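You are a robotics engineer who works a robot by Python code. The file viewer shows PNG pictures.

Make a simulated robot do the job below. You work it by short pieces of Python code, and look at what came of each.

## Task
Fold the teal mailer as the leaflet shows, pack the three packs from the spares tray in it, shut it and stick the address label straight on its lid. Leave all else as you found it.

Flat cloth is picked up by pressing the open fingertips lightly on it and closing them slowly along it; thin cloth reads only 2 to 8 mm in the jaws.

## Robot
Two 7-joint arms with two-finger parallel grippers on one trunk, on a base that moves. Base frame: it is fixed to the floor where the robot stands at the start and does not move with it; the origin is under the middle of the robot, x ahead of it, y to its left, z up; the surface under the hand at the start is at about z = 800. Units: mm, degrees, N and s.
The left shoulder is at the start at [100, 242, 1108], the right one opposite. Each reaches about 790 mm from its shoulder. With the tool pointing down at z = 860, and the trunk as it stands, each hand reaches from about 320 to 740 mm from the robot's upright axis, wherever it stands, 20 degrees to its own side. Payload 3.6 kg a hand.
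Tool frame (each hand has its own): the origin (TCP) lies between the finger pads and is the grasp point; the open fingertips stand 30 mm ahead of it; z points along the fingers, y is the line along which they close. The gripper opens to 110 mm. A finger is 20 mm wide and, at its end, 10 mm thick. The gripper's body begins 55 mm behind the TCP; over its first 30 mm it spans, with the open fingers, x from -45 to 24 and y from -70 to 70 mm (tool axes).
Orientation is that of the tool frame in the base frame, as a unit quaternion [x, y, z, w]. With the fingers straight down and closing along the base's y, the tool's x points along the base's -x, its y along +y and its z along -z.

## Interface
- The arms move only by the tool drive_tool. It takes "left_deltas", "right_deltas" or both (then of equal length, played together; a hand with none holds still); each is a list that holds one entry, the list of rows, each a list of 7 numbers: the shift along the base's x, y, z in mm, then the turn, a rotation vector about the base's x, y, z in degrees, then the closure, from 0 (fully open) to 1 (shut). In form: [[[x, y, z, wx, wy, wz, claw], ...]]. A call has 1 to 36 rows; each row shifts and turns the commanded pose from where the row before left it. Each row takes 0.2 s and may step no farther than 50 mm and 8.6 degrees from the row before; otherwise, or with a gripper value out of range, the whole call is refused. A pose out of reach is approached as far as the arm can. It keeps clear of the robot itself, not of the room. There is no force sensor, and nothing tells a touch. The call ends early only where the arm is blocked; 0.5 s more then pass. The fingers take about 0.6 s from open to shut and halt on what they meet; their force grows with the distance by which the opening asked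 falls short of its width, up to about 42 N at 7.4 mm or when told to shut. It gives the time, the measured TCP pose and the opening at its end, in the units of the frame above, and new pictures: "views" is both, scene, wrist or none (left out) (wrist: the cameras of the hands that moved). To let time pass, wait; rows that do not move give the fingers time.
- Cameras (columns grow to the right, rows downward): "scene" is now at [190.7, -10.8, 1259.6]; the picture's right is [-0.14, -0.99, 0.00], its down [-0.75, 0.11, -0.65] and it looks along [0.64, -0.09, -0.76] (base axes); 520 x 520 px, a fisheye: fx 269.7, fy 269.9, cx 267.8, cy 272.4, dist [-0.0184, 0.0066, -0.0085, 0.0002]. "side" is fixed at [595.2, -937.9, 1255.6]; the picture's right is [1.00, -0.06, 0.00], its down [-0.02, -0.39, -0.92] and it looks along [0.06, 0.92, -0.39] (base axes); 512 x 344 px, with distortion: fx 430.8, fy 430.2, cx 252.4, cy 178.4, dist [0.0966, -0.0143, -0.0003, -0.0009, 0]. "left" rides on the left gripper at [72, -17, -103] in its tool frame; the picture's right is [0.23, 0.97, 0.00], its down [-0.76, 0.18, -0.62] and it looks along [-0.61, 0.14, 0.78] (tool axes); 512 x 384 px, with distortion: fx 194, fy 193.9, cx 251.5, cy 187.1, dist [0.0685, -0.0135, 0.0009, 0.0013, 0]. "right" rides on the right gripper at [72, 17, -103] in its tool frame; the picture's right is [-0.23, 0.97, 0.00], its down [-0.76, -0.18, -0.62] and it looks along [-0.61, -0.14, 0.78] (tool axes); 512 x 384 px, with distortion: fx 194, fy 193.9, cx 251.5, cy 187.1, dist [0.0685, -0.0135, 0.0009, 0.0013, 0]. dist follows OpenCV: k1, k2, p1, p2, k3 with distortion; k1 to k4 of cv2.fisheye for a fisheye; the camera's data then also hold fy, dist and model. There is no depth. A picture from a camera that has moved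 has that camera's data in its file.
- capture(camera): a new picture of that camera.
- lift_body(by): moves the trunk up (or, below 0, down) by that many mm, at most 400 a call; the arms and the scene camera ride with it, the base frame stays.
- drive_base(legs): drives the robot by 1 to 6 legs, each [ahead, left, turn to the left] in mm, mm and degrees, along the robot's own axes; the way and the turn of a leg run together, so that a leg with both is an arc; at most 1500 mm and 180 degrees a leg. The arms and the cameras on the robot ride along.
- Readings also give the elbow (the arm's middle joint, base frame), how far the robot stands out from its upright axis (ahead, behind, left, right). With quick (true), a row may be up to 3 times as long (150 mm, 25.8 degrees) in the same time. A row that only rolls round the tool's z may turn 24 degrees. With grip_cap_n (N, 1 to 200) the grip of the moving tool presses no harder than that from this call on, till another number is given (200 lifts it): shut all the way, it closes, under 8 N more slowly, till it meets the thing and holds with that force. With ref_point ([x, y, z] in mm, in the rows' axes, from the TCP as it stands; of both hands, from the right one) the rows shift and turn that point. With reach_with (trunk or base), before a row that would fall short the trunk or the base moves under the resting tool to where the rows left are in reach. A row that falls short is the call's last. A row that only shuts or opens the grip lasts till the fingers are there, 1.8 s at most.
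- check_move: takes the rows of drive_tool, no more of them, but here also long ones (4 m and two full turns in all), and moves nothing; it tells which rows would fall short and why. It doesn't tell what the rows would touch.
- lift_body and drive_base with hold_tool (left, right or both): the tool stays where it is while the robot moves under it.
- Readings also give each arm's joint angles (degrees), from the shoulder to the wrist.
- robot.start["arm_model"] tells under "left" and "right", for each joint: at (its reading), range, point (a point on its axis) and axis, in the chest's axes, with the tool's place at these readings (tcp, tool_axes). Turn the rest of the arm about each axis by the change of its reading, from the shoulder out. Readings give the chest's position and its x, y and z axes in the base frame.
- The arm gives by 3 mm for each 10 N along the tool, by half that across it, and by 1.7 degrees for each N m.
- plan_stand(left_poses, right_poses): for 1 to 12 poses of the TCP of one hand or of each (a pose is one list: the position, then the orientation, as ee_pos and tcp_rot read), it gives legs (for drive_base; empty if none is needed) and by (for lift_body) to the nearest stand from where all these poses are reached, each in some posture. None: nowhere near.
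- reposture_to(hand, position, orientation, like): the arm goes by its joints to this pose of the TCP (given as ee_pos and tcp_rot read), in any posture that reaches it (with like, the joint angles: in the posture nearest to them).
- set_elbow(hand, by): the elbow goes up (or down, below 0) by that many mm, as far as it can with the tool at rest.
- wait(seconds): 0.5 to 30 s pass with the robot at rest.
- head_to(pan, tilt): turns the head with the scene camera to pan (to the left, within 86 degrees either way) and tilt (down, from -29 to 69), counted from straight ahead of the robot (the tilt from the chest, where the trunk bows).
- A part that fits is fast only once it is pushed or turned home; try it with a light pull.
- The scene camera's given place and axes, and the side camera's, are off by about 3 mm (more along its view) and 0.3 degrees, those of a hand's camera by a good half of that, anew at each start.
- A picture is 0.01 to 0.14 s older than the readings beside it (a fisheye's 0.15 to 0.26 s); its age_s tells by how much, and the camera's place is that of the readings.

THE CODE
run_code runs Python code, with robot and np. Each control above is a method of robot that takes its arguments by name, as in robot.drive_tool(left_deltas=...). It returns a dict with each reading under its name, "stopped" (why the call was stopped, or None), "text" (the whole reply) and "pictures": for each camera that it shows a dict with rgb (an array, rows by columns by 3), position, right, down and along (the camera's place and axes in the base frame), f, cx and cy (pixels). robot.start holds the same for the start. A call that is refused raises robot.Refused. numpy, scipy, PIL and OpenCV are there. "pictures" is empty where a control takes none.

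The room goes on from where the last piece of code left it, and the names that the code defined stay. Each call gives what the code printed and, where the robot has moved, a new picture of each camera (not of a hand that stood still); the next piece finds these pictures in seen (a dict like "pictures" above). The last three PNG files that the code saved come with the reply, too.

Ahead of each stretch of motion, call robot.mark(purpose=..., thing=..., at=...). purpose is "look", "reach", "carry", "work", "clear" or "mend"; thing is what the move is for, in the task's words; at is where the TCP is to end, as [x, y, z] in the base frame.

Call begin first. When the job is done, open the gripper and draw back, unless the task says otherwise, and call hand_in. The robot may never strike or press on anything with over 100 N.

Request:
begin()

```text
The code runs in /workdir/runs/start0.
clock: 0.0
left_ee_pos: [391.0, 250.7, 1023.7]
left_tcp_rot: [0.0, 1.0, 0.0, 0.0]
left_finger_gap: 110.0
left_joint angles: [112.8, 61.8, -78.2, 129.5, 153.2, -128.7, 116.3]
left_elbow: [270.3, 501.9, 1141.1]
right_ee_pos: [380.8, -158.5, 1069.7]
right_tcp_rot: [0.0, 1.0, 0.0, 0.001]
right_finger_gap: 110.0
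right_joint angles: [128.7, 44.1, -86.9, 125.1, -102.7, 118.5, -137.1]
right_elbow: [317.5, -438.9, 1216.3]
trunk travel left (down, up): [-225.0, 538.0]
robot x, y, heading: [-0.2, -3.0, 0.1]
stands out: [448.0, 282.0, 568.0, 501.0]
chest position: [80.3, 0.2, 1111.3]
chest axes: [[0.9747, 0.0, -0.2234], [0.0, 1.0, 0.0], [0.2234, 0.0, 0.9747]]
head pan, tilt: [-8.0, 49.5]
at 0 s; pictures: scene, right, left, side
```

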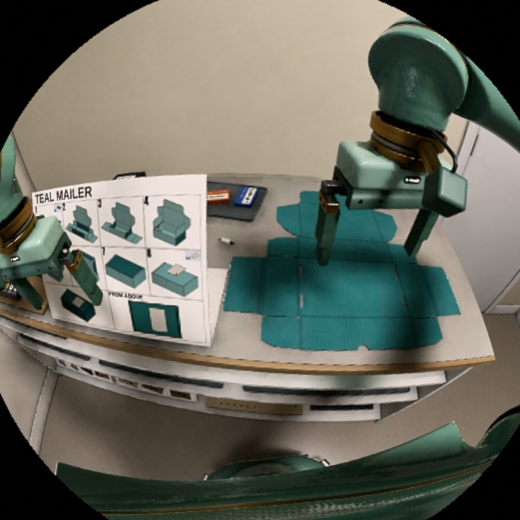

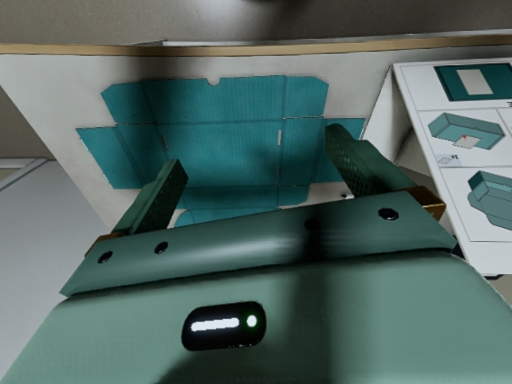

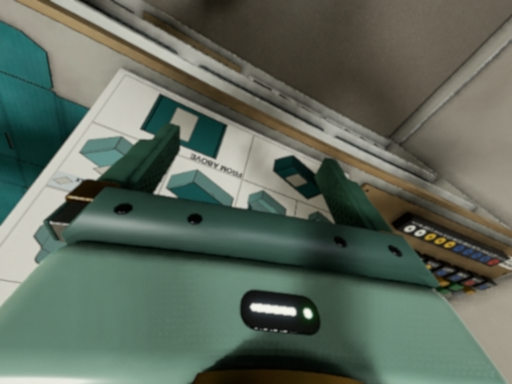

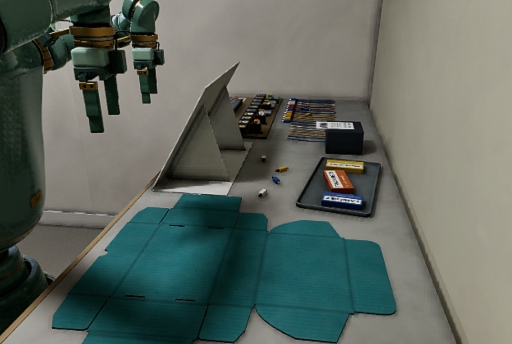

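```python
import cv2, os
from PIL import Image
print(robot.start.keys())
P=robot.start['pictures']
for k,v in P.items():
    print(k,{a:(b if a!='rgb' else b.shape) for a,b in v.items()})
def save(img,name,box=None,s=3):
    im=Image.fromarray(img)
    if box: im=im.crop(box)
    im=im.resize((int(im.width*s),int(im.height*s)),Image.BICUBIC)
    im.save(name)
save(P['scene']['rgb'],'a.png',(20,160,230,360),5)
save(P['scene']['rgb'],'b.png',(190,160,510,380),4)
save(P['side']['rgb'],'c.png',None,2.5)
print(robot.start['arm_model'])
```

```text
dict_keys(['stopped', 'text', 'clock', 'left_ee_pos', 'left_tcp_rot', 'left_finger_gap', 'left_joint angles', 'left_elbow', 'right_ee_pos', 'right_tcp_rot', 'right_finger_gap', 'right_joint angles', 'right_elbow', 'trunk travel left (down, up)', 'robot x, y, heading', 'stands out', 'chest position', 'chest axes', 'head pan, tilt', 'pictures', 'arm_model'])
scene {'position': array([ 190.7,  -10.8, 1259.6]), 'right': array([-1.397e-01, -9.902e-01,  1.000e-04]), 'down': array([-0.7535,  0.1062, -0.6488]), 'along': array([ 0.6424, -0.0907, -0.761 ]), 'f': 269.7, 'cx': 267.8, 'cy': 272.4, 'fy': 269.9, 'dist': array([-0.0184,  0.0066, -0.0085,  0.0002]), 'model': 'fisheye', 'age_s': 0.233, 'rgb': (520, 520, 3)}
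right {'position': array([ 309.2, -141. , 1173.9]), 'right': array([ 2.275e-01,  9.738e-01, -8.000e-04]), 'down': array([ 0.762 , -0.1775,  0.6228]), 'along': array([ 0.6064, -0.1422, -0.7824]), 'f': 194.0, 'cx': 251.5, 'cy': 187.1, 'fy': 193.9, 'dist': array([ 0.0685, -0.0135,  0.0009,  0.0013,  0.    ]), 'model': 'radial', 'age_s': 0.028, 'rgb': (384, 512, 3)}
left {'position': array([ 319.1,  234.2, 1127.5]), 'right': array([-2.270e-01,  9.739e-01,  2.000e-04]), 'down': array([0.7618, 0.1775, 0.6231]), 'along': array([ 0.6069,  0.1415, -0.7822]), 'f': 194.0, 'cx': 251.5, 'cy': 187.1, 'fy': 193.9, 'dist': array([ 0.0685, -0.0135,  0.0009,  0.0013,  0.    ]), 'model': 'radial', 'age_s': 0.016, 'rgb': (384, 512, 3)}
side {'position': array([ 595.2, -937.9, 1255.6]), 'right': array([ 0.9982, -0.0604,  0.    ]), 'down': array([-0.0237, -0.3921, -0.9196]), 'along': array([ 0.0556,  0.9179, -0.3928]), 'f': 430.8, 'cx': 252.4, 'cy': 178.4, 'fy': 430.2, 'dist': array([ 0.0966, -0.0143, -0.0003, -0.0009,  0.    ]), 'model': 'radial', 'age_s': 0.071, 'rgb': (344, 512, 3)}
{'left': {'at': [112.77, 61.76, -78.18, 129.51, 153.16, -128.67, 116.28], 'range': [[-66.0, 170.0], [-23.0, 147.0], [-147.0, 147.0], [2.0, 144.0], [-164.0, 164.0], [-164.0, 164.0], [-172.0, 172.0]], 'point': [[19.3, 173.6, 0.2], [19.3, 241.7, 0.2], [60.1, 324.1, 17.3], [176.3, 503.0, 72.6], [224.7, 429.7, 112.9], [278.4, 250.0, 169.1], [290.7, 250.0, 115.5]], 'axis': [[0.0, -1.0, 0.0], [-0.3876, 0.0, 0.9218], [-0.4361, -0.881, -0.1834], [0.5457, -0.0969, -0.8323], [-0.2746, 0.9178, -0.2869], [-0.8686, 0.3833, 0.3142], [-0.2233, 0.0, 0.9748]], 'slides': [False, False, False, False, False, False, False], 'tcp': [320.9, 250.0, -16.1], 'tool_axes': [[-0.9748, -0.0001, -0.2233], [-0.0001, 1.0, 0.0], [0.2233, 0.0, -0.9748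]]}, 'right': {'at': [128.69, 44.12, -86.91, 125.07, -102.66, 118.52, -137.1], 'range': [[-66.0, 170.0], [-23.0, 147.0], [-147.0, 147.0], [2.0, 144.0], [-164.0, 164.0], [-164.0, 164.0], [-172.0, 172.0]], 'point': [[19.3, -173.7, 0.2], [19.3, -241.8, 0.2], [71.8, -306.9, 42.2], [208.9, -438.1, 154.1], [239.5, -351.7, 185.0], [258.0, -158.5, 211.0], [270.3, -158.5, 157.4]], 'axis': [[0.0, -1.0, 0.0], [0.6255, 0.0, -0.7802], [0.5601, -0.6962, 0.449], [-0.6538, -0.0387, 0.7556], [0.0946, 0.9867, 0.1323], [-0.4629, 0.6343, -0.6192], [0.2234, 0.0, -0.9747]], 'slides': [False, False, False, False, False, False, False], 'tcp': [300.5, -158.5, 25.8], 'tool_axes': [[-0.9747, 0.0, -0.2234], [0.0, 1.0, 0.0], [0.2234, 0.0, -0.9747]]}}
at 0 s; pictures: a.png, b.png, c.png
```

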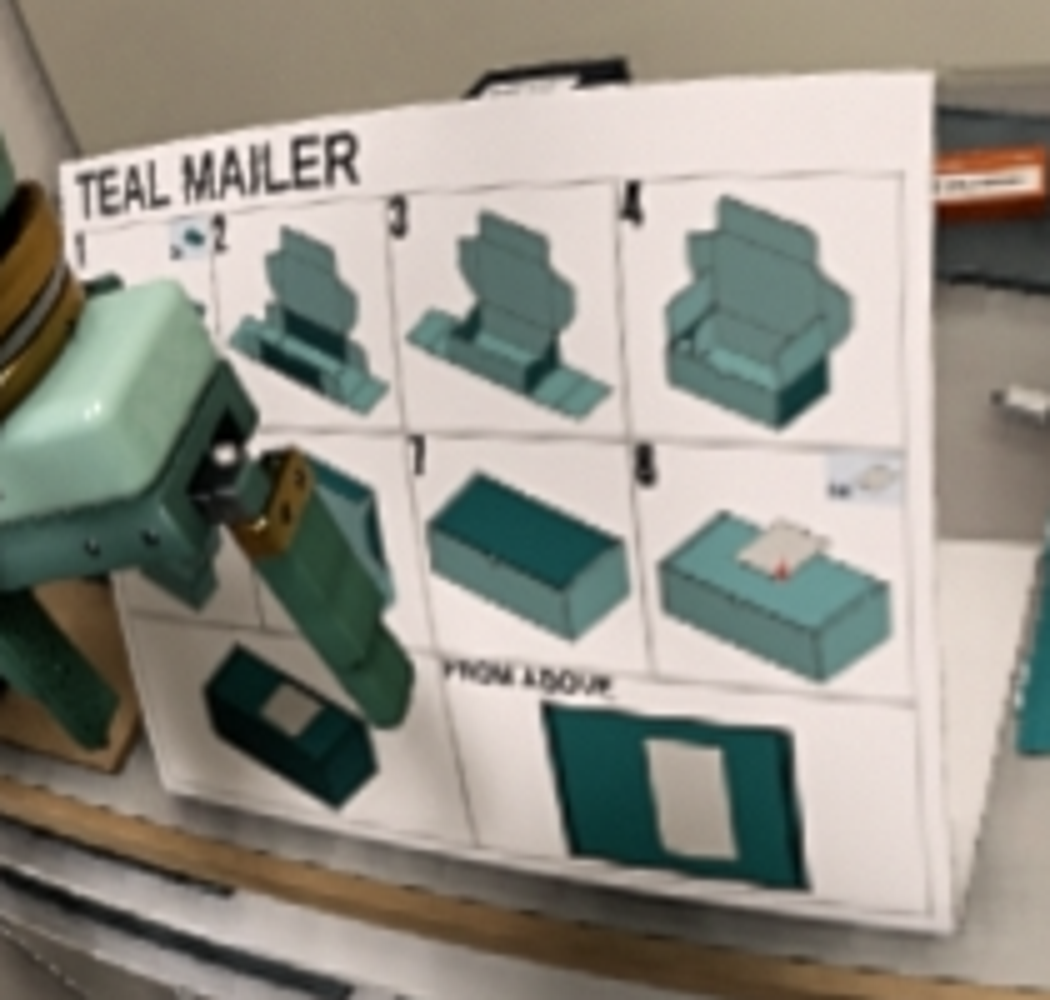

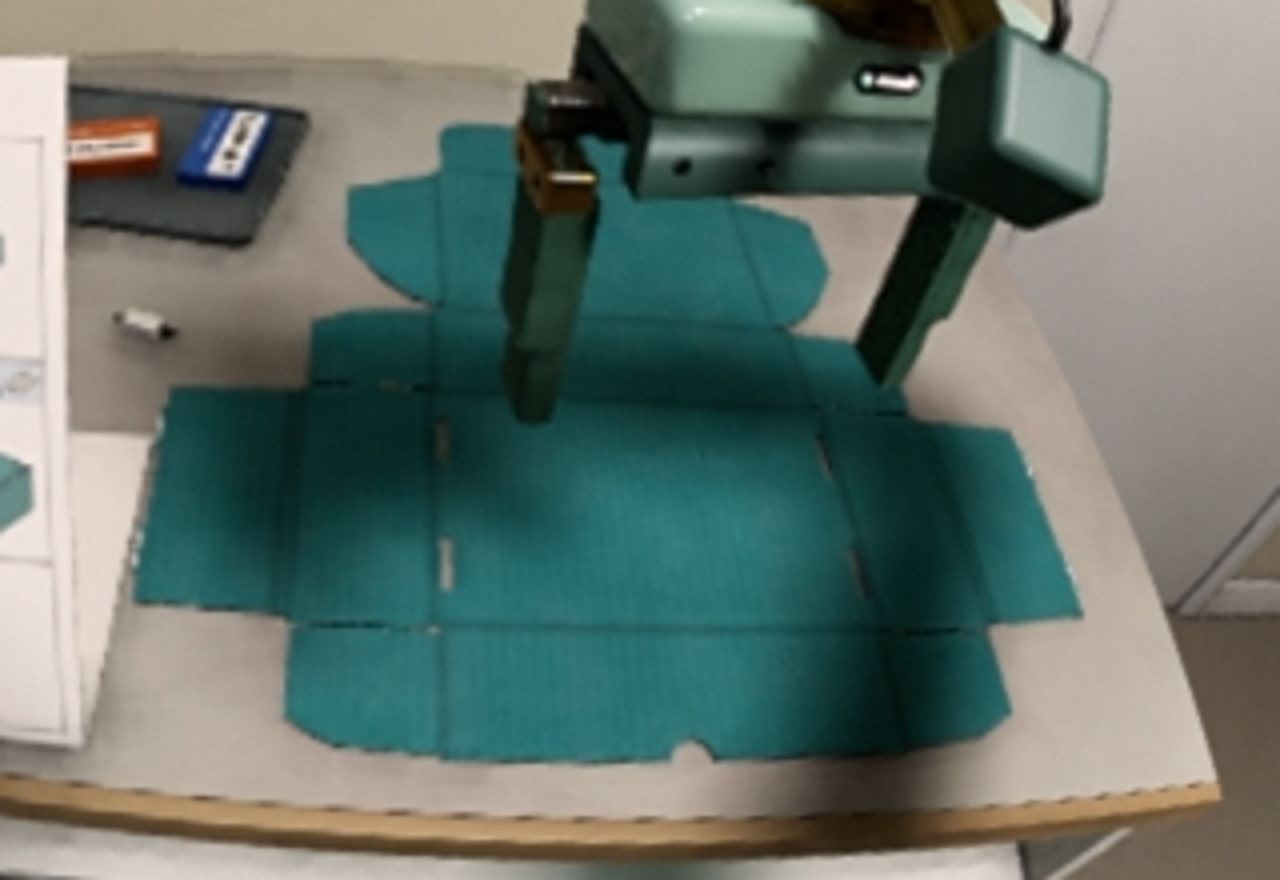

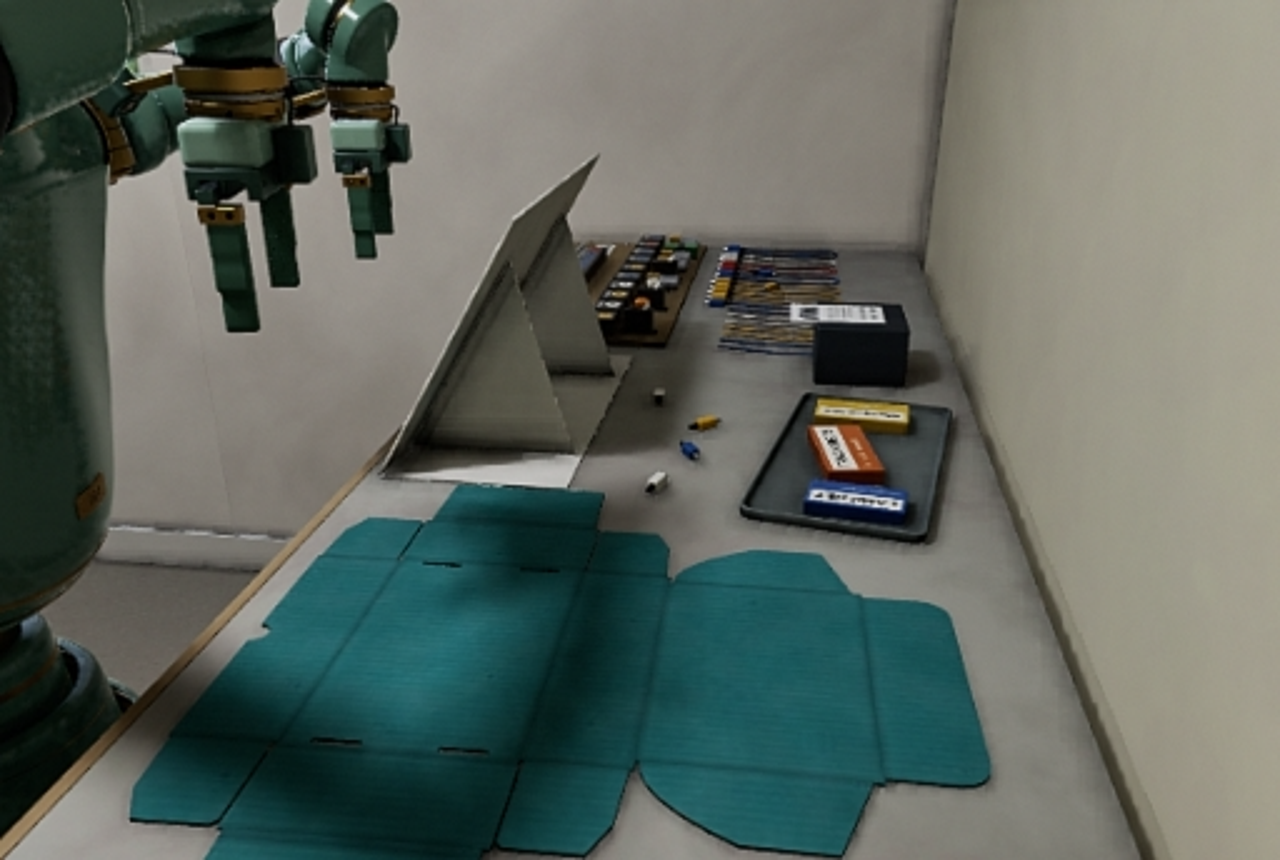

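```python
def ray(c,uv):
    uv=np.array(uv,float).reshape(-1,1,2)
    K=np.array([[c['f'],0,c['cx']],[0,c.get('fy',c['f']),c['cy']],[0,0,1]])
    if c['model']=='fisheye':
        n=cv2.fisheye.undistortPoints(uv,K,np.array(c['dist']).reshape(4,1))
    else:
        n=cv2.undistortPointsIter(uv,K,np.array(c['dist']),None,None,(cv2.TERM_CRITERIA_COUNT|cv2.TERM_CRITERIA_EPS,100,1e-9))
    n=n.reshape(-1,2)
    d=n[:,:1]*c['right']+n[:,1:]*c['down']+c['along']
    return d/np.linalg.norm(d,axis=1,keepdims=True)
def onz(c,uv,z):
    d=ray(c,uv); t=(z-c['position'][2])/d[:,2]
    return c['position']+d*t[:,None]
def proj(c,X):
    X=np.array(X,float).reshape(-1,3)-c['position']
    x=X@c['right'];y=X@c['down'];z=X@c['along']
    k=c['dist']
    if c['model']=='fisheye':
        r=np.hypot(x,y)+1e-9; th=np.arctan2(r,z)
        td=th*(1+k[0]*th**2+k[1]*th**4+k[2]*th**6+k[3]*th**8)
        a=td*x/r;b=td*y/r
    else:
        z=np.where(z>1e-3,z,np.nan)
        a0=x/z;b0=y/z;r2=a0*a0+b0*b0
        r2=np.where(r2<4.5,r2,np.nan)
        f=1+k[0]*r2+k[1]*r2**2+k[4]*r2**3
        a=a0*f+2*k[2]*a0*b0+k[3]*(r2+2*a0*a0); b=b0*f+k[2]*(r2+2*b0*b0)+2*k[3]*a0*b0
    return np.stack([c['f']*a+c['cx'],c.get('fy',c['f'])*b+c['cy']],1)
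def tri(obs):
    A=np.zeros((3,3));b=np.zeros(3)
    for c,uv in obs:
        d=ray(c,uv)[0];M=np.eye(3)-np.outer(d,d);A+=M;b+=M@c['position']
    X=np.linalg.solve(A,b)
    return X,[np.round(proj(c,X)[0]-uv,1) for c,uv in obs]
def ortho(c,z,x0,x1,y0,y1,s=2,grid=50,name=None,gain=1.0):
    # picture: up=+x, left=+y
    xs=np.arange(x1,x0,-1/s);ys=np.arange(y1,y0,-1/s)
    Y,X=np.meshgrid(ys,xs)
    uv=proj(c,np.stack([X.ravel(),Y.ravel(),np.full(X.size,z)],1))
    uv=np.nan_to_num(uv,nan=-10).astype(np.float32)
    im=cv2.remap(c['rgb'],uv[:,0].reshape(X.shape),uv[:,1].reshape(X.shape),cv2.INTER_CUBIC)
    im=np.clip(im.astype(float)*gain,0,255).astype(np.uint8)
    if grid:
        for x in range(int(np.ceil(x0/grid)*grid),int(x1),grid):
            r=int((x1-x)*s); cv2.putText(im,str(x),(2,r-2),0,0.4,(255,255,0),1)
            for y in range(int(np.ceil(y0/grid)*grid),int(y1),grid):
                cv2.drawMarker(im,(int((y1-y)*s),r),(255,255,0),cv2.MARKER_CROSS,7,1)
        for y in range(int(np.ceil(y0/grid)*grid),int(y1),grid):
            cv2.putText(im,str(y),(int((y1-y)*s)+2,12),0,0.4,(255,255,0),1)
    if name: Image.fromarray(im).save(name)
    return im
S0=P['scene'];D0=P['side'];R0=P['right']
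ortho(S0,800,280,900,-480,120,1.8,name='a.png',gain=1.3)
ortho(D0,800,280,900,-480,120,1.8,name='b.png',gain=1.5)
ortho(R0,800,280,900,-480,120,1.8,name='c.png',gain=1.5);
```

```text
at 0 s; pictures: a.png, b.png, c.png
```

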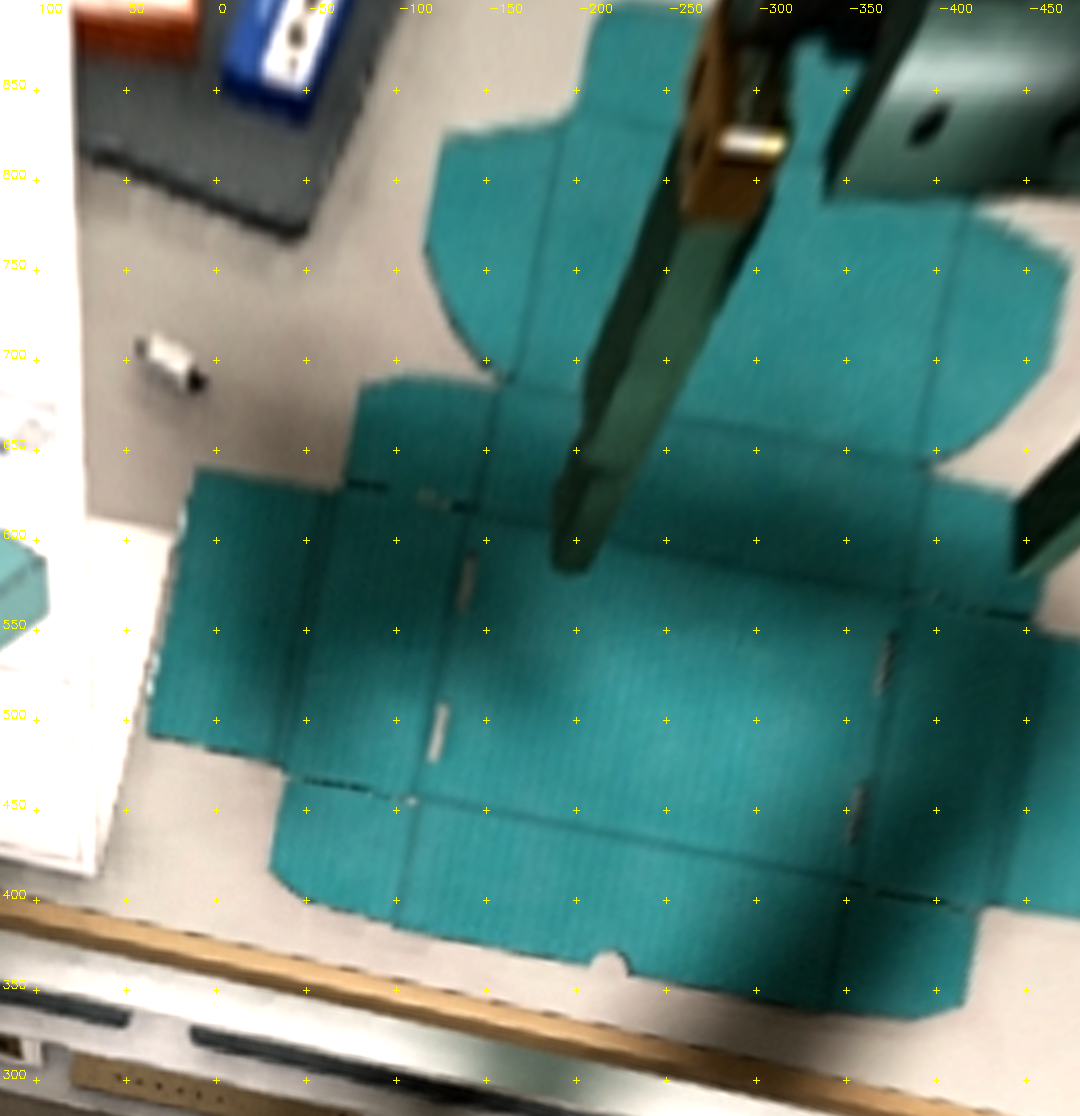

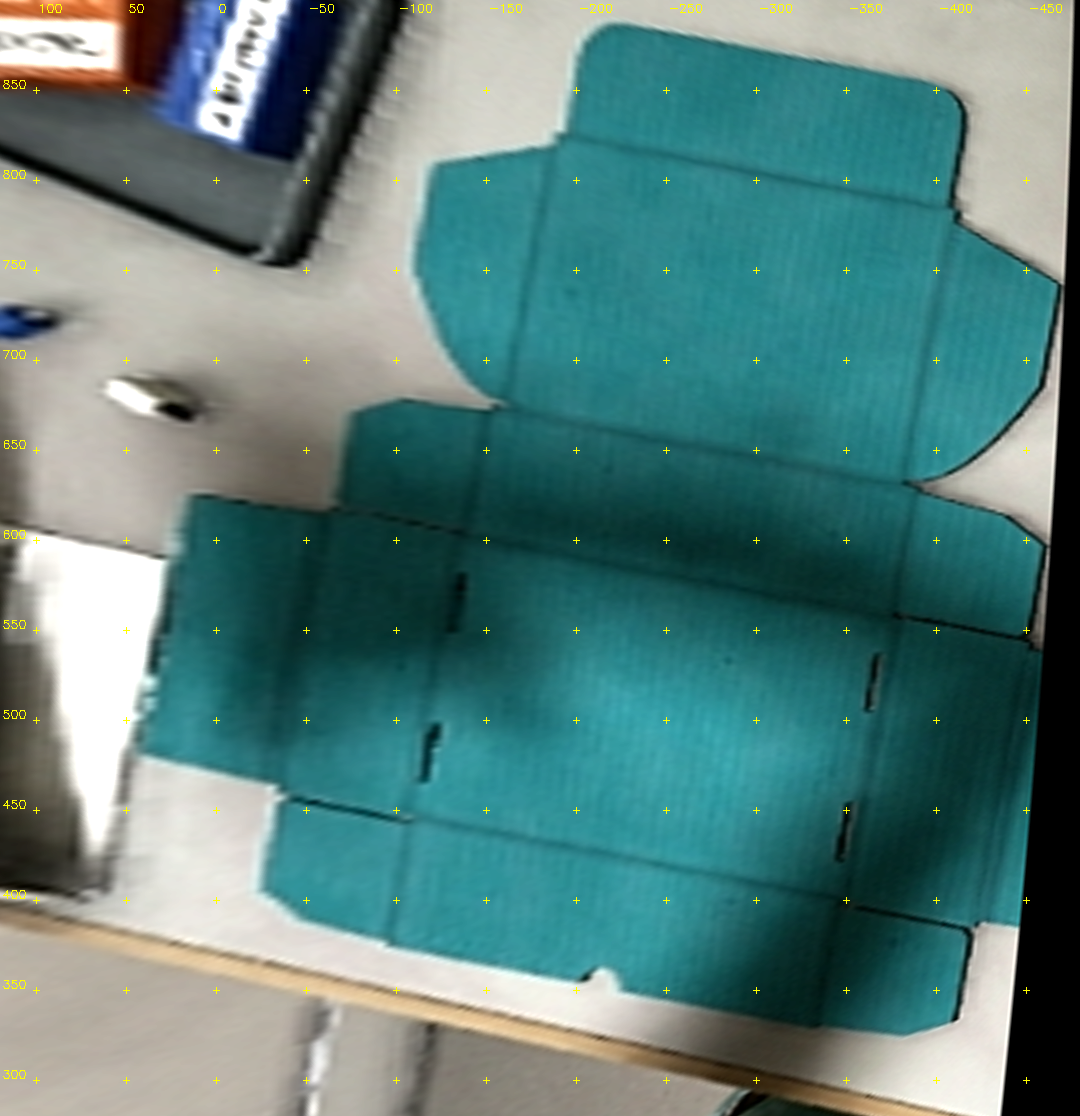

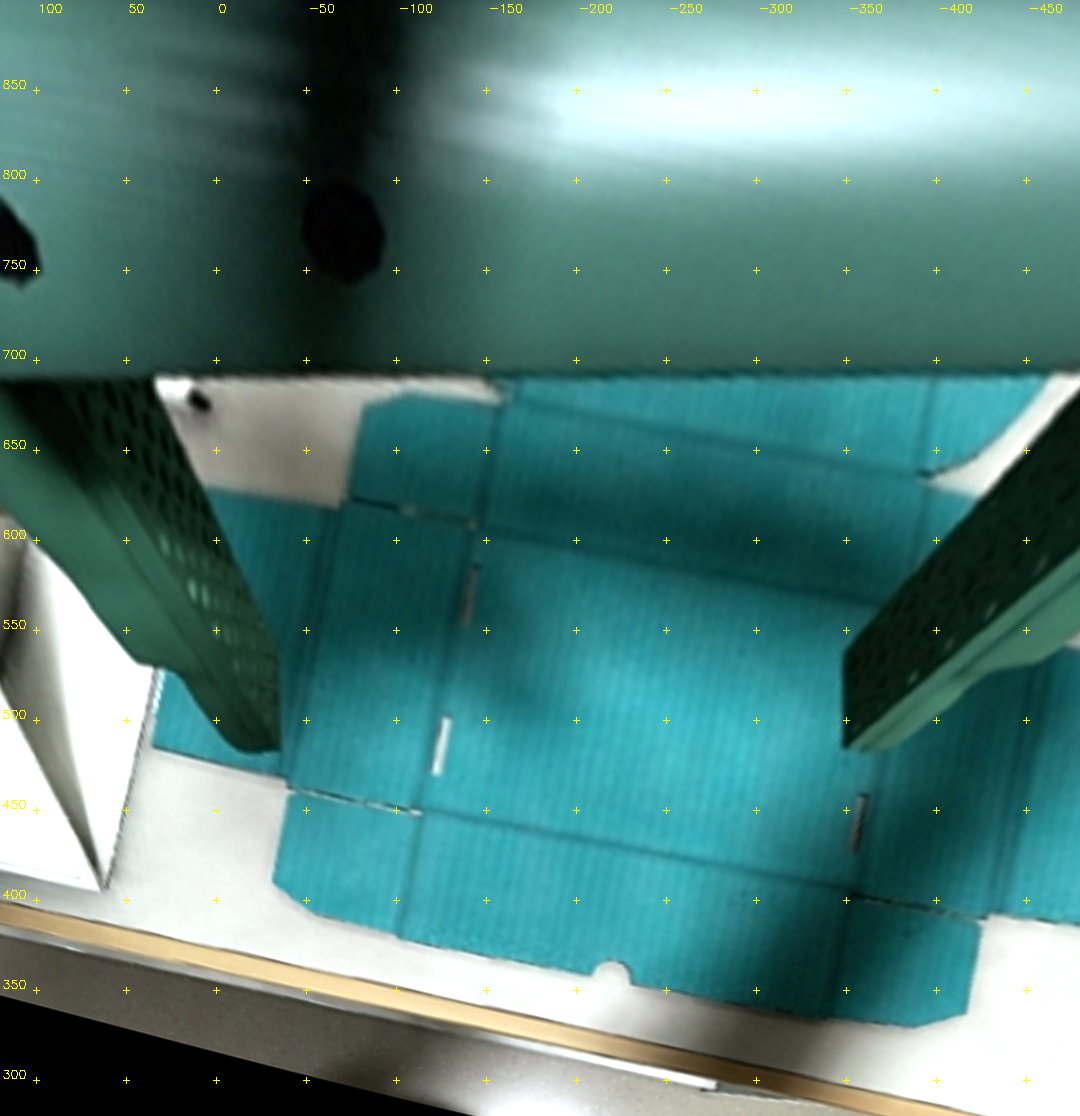

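```python
L0=P['left']
save(L0['rgb'][::-1,::-1].copy(),'a.png',(130,100,512,330),3.2)
save(R0['rgb'][::-1,::-1].copy(),'b.png',(0,90,460,350),2.8)
save(D0['rgb'],'c.png',(280,100,400,230),8)
```

```text
at 0 s; pictures: a.png, b.png, c.png
```

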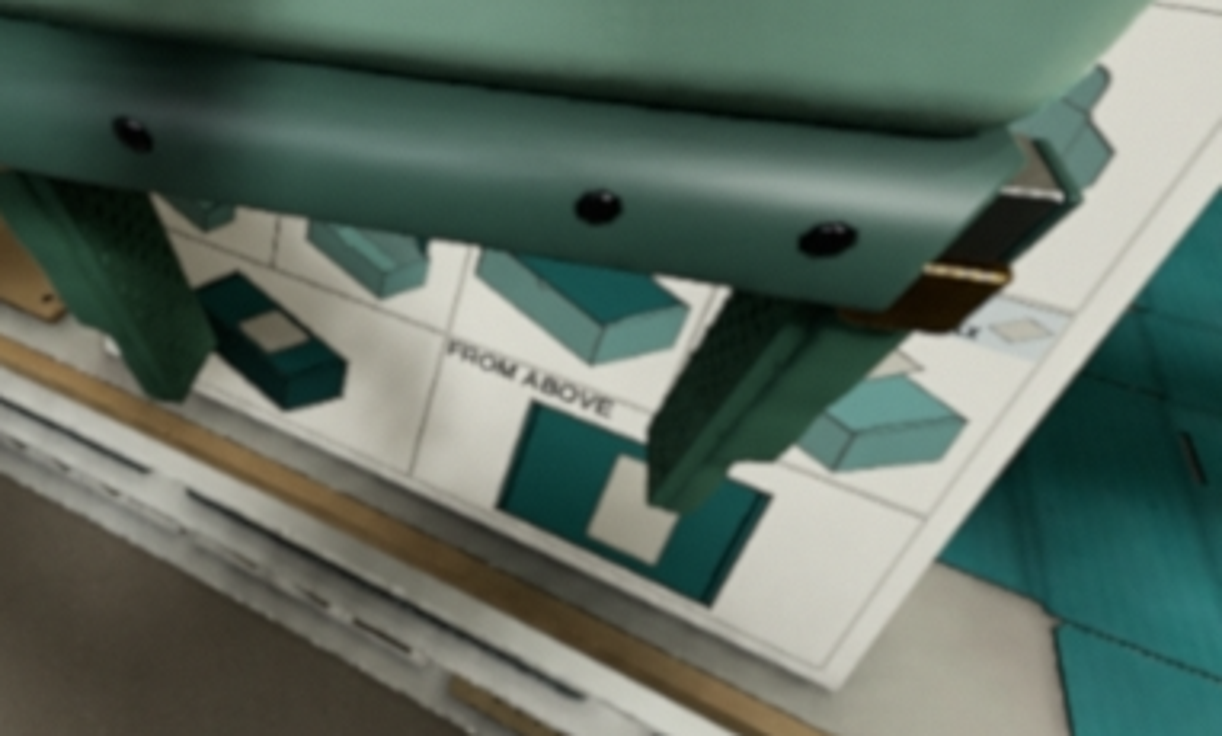

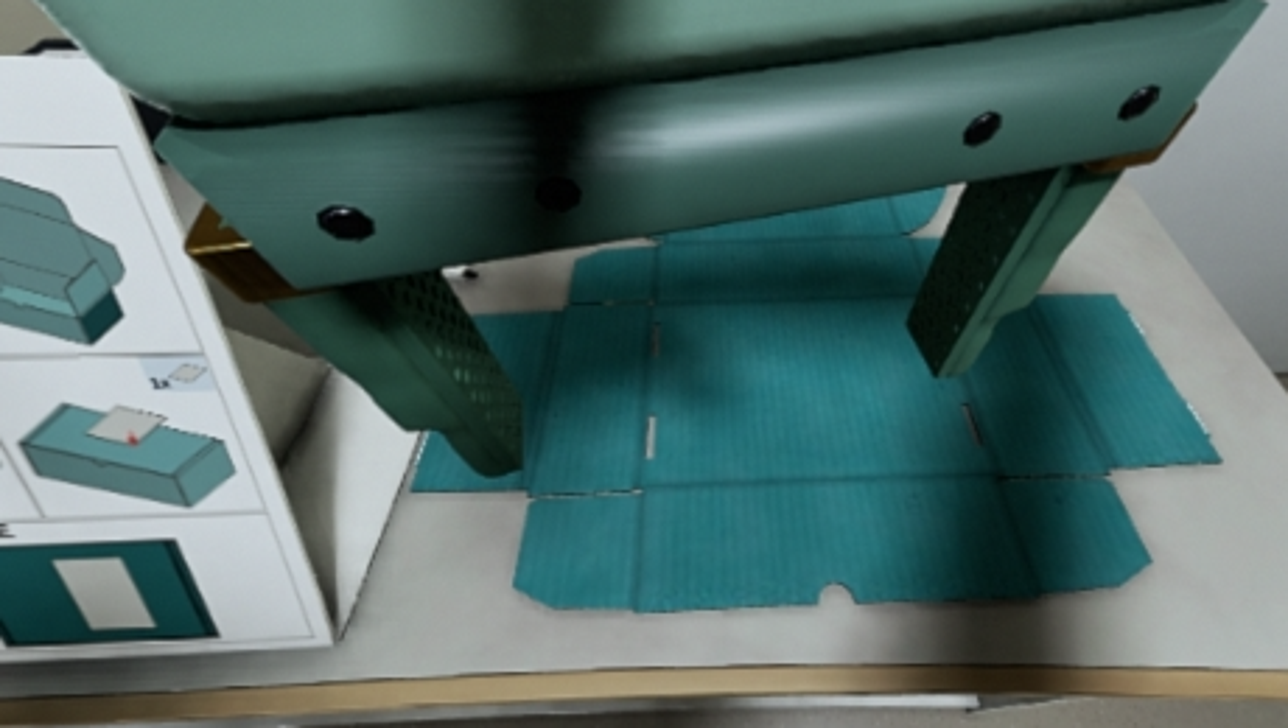

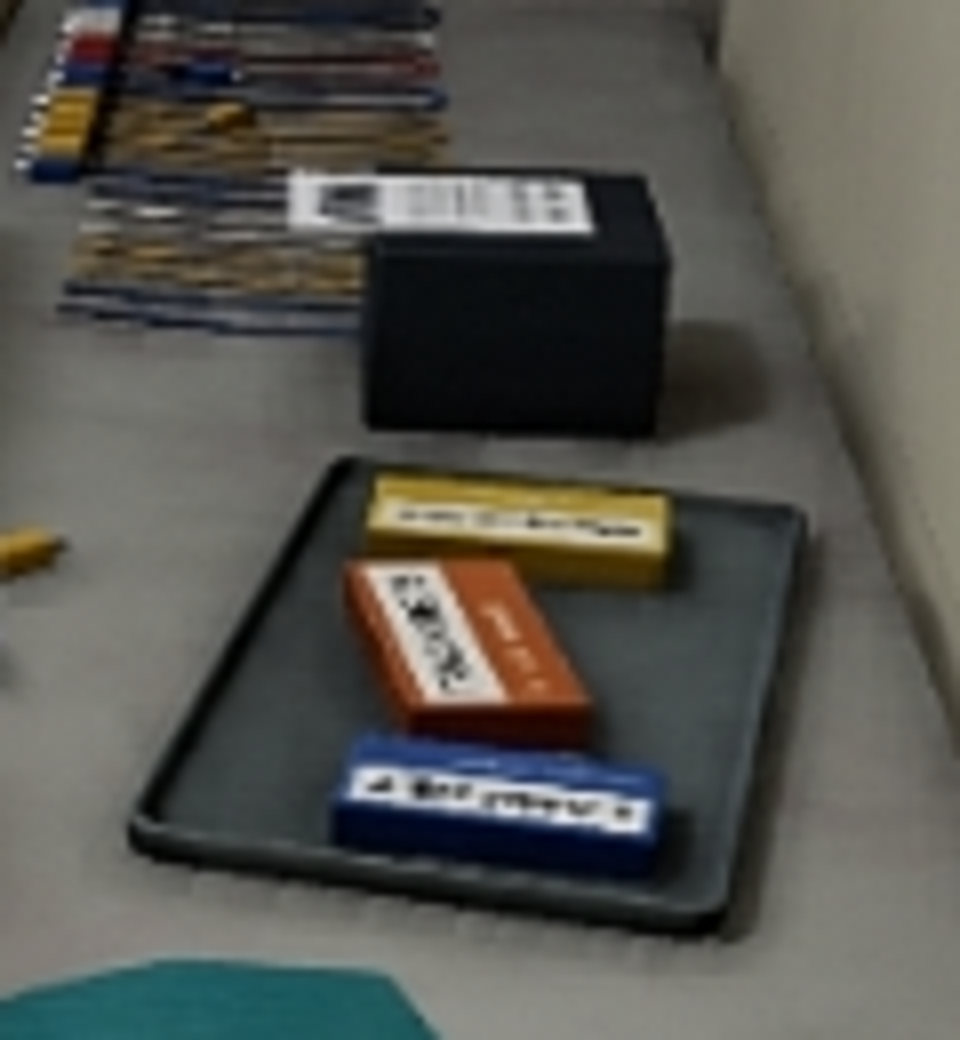

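```python
from scipy.spatial.transform import Rotation as Rot
def Rz(a): return Rot.from_euler('z',a,degrees=True).as_matrix()
class Fr:
    def __init__(s,x,y,a,z=0): s.o=np.array([x,y,z],float); s.a=a; s.R=Rz(a)
    def w(s,p): return np.array(p,float)@s.R.T+s.o
    def l(s,p): return (np.array(p,float)-s.o)@s.R
def orthoF(c,F,z,u0,u1,v0,v1,s=2,grid=50,name=None,gain=1.0):
    c2=dict(c); c2['position']=F.l(c['position'])
    for k in('right','down','along'): c2[k]=c[k]@F.R
    return ortho(c2,z,u0,u1,v0,v1,s,grid,name,gain)
B=Fr(503,-247,-10.8)
orthoF(R0,B,803,-200,200,-320,320,2,name='a.png',gain=1.5)
orthoF(D0,B,803,-200,400,-320,320,2,name='b.png',gain=1.5)
orthoF(S0,B,803,-200,400,-380,320,1.8,name='c.png',gain=1.4);
```

```text
at 0 s; pictures: a.png, b.png, c.png
```

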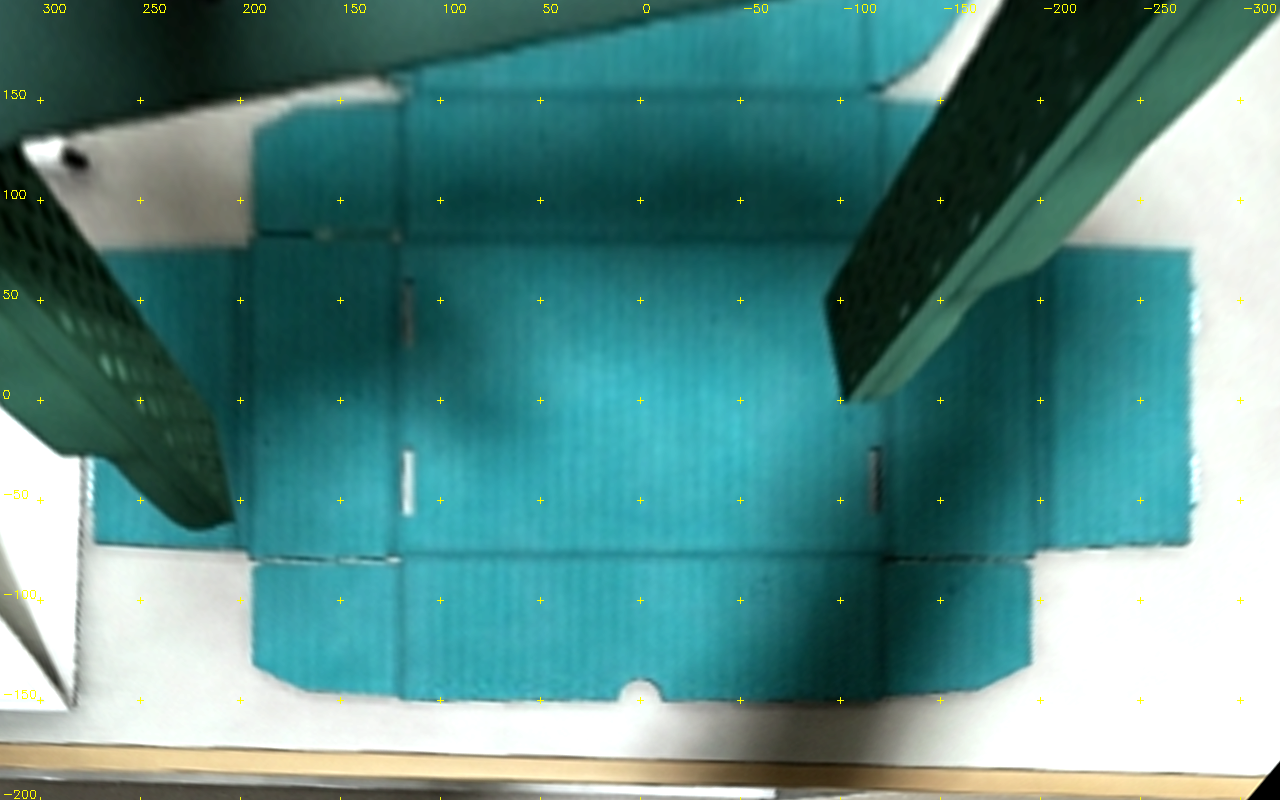

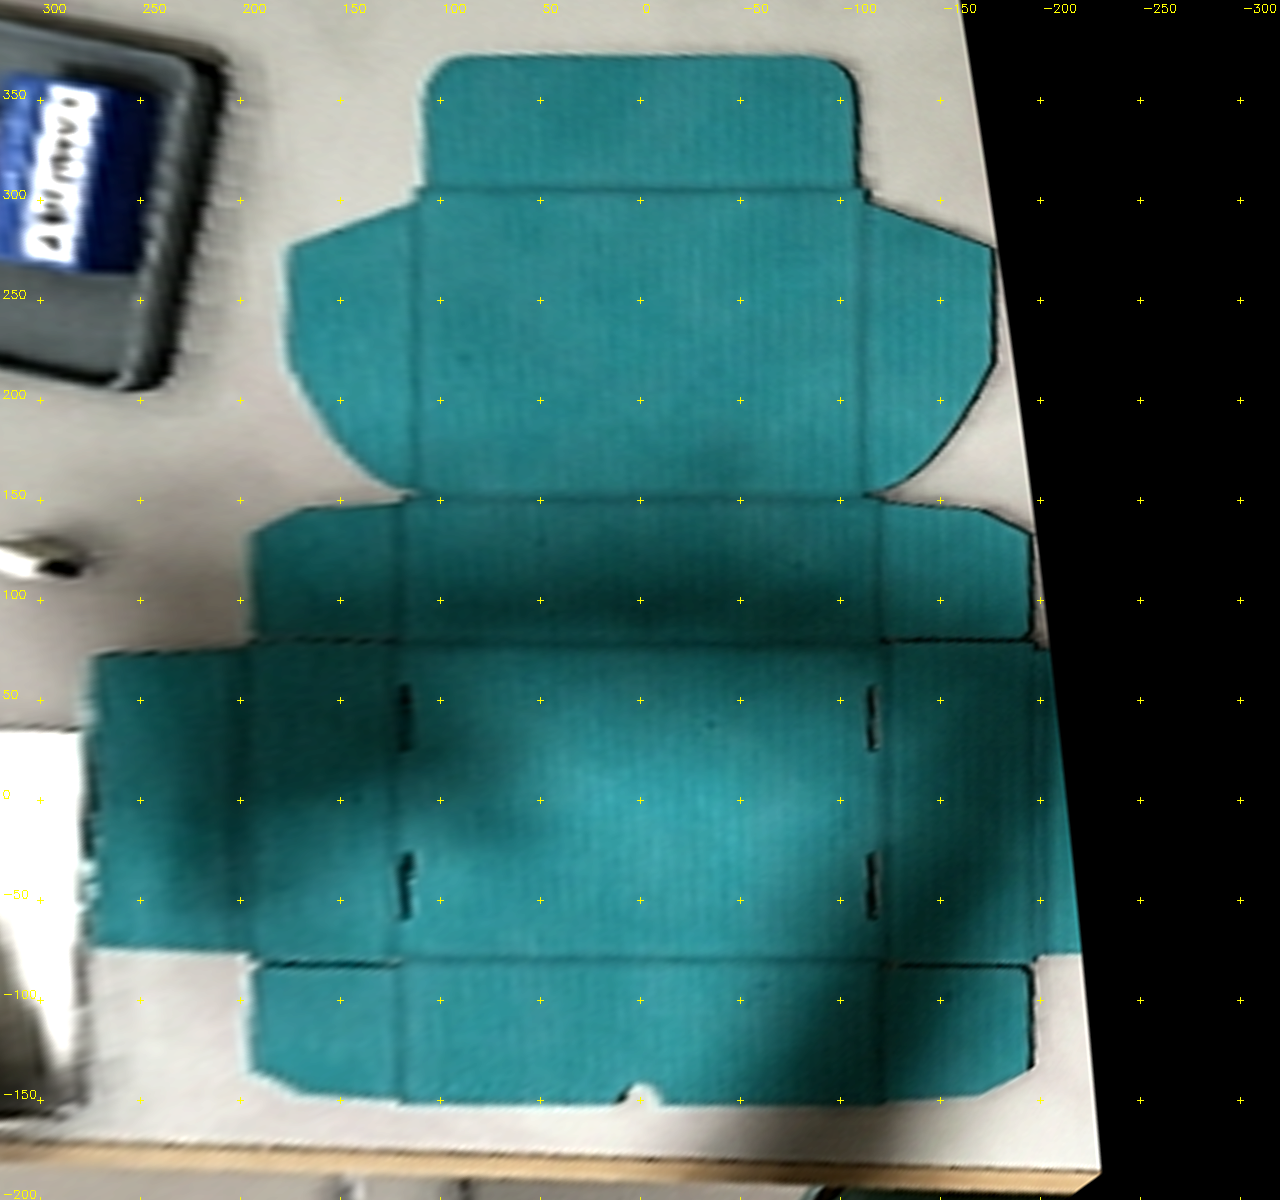

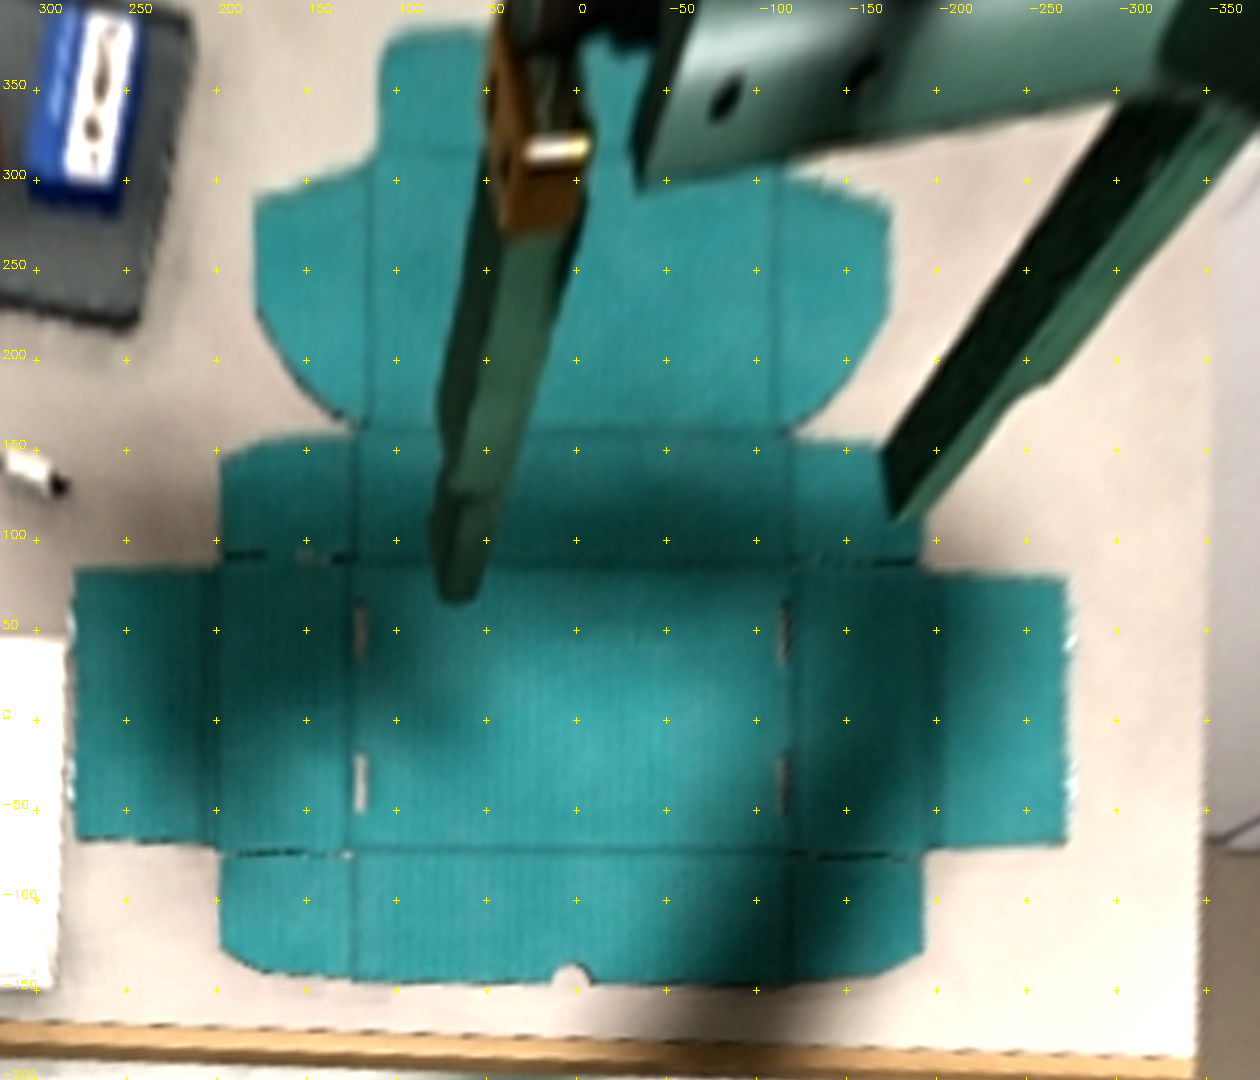

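```python
np.set_printoptions(precision=1,suppress=True,linewidth=160)
def T(name,obs):
    X,r=tri(obs); print(name,X,'box',B.l(X),r); return X
T('leaf top right',[(S0,(206.8,174.3)),(D0,(205,87))])
T('leaf top left',[(S0,(32,192.5)),(D0,(239.5,62))])
T('leaf bot right',[(S0,(210,346.5)),(D0,(152.5,190)),(R0,(392.5,65))])
T('tray near right',[(S0,(252,220.5)),(D0,(296.5,205))])
T('tray far right',[(S0,(267,188)),(D0,(371,215))])
T('slot L front',[(S0,(301.5,301)),(D0,(176.5,225.6)),(R0,(278.6,137.4))])
T('notch',[(S0,(363,345)),(D0,(108,252)),(R0,(213,85.5))])
print('label', B.l(onz(D0,[(316,121.5),(316,129),(354,129.3),(353.5,122.5)],870)))
print('block', B.l(onz(D0,[(325.5,153.6),(362.5,154.4)],801)), onz(D0,[(325.5,153.6),(362.5,154.4)],801))
r=robot.check_move(right_deltas=[[[100,-80,-200,0,0,0,0],[250,-40,-30,0,0,0,0],[80,0,0,0,0,0,0],[50,0,0,0,0,0,0]]])
print(r['text']); print(r.keys())
```

```text
leaf top right [ 549.9   28.7 1067.8] box [  -5.5  279.6 1067.8] [array([0.6, 1.9]), array([ 0.6, -1.2])]
leaf top left [ 640.3  436.1 1066.6] box [   6.9  696.7 1066.6] [array([1. , 2.6]), array([ 0.6, -2.2])]
leaf bot right [407.5  64.8 802.9] box [-152.2  288.4  802.9] [array([1.3, 1.7]), array([ 1.2, -0.7]), array([0.8, 0. ])]
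tray near right [753.5 -48.9 808.1] box [208.9 241.5 808.1] [array([0.4, 1.1]), array([ 0.9, -1.1])]
tray far right [ 907.8 -110.5  810.4] box [372.1 209.9 810.4] [array([0.3, 1. ]), array([ 0.9, -1.3])]
slot L front [ 485.1 -124.6  804. ] box [-40.5 116.9 804. ] [array([1.2, 1.6]), array([ 0.9, -0.6]), array([0.8, 0.6])]
notch [ 366.9 -220.8  805. ] box [-138.6    0.3  805. ] [array([0.8, 0.7]), array([ 0.4, -0.2]), array([0.7, 0.5])]
label [[251.2 733.  870. ]
 [250.7 646.7 870. ]
 [366.3 656.7 870. ]
 [371.2 734.4 870. ]]
block [[283.7 617.1 801. ]
 [395.4 623.5 801. ]] [[ 897.3  306.1  801. ]
 [1008.2  291.3  801. ]]
right hand would fall short: row 2, 3, 4 (row 2: joint 7 at its end (1 is at the shoulder); short by 102.0 mm and 0.0 degrees; no clear posture reaches the last pose from here; it does with the base 200.0 mm ahead and 0.0 to the left and the trunk moved by -150.0; with reach_with the robot looks for a place from which the rows are in reach)
dict_keys(['stopped', 'text', 'right hand would fall short', 'pictures'])
at 0 s; pictures: scene, side
```

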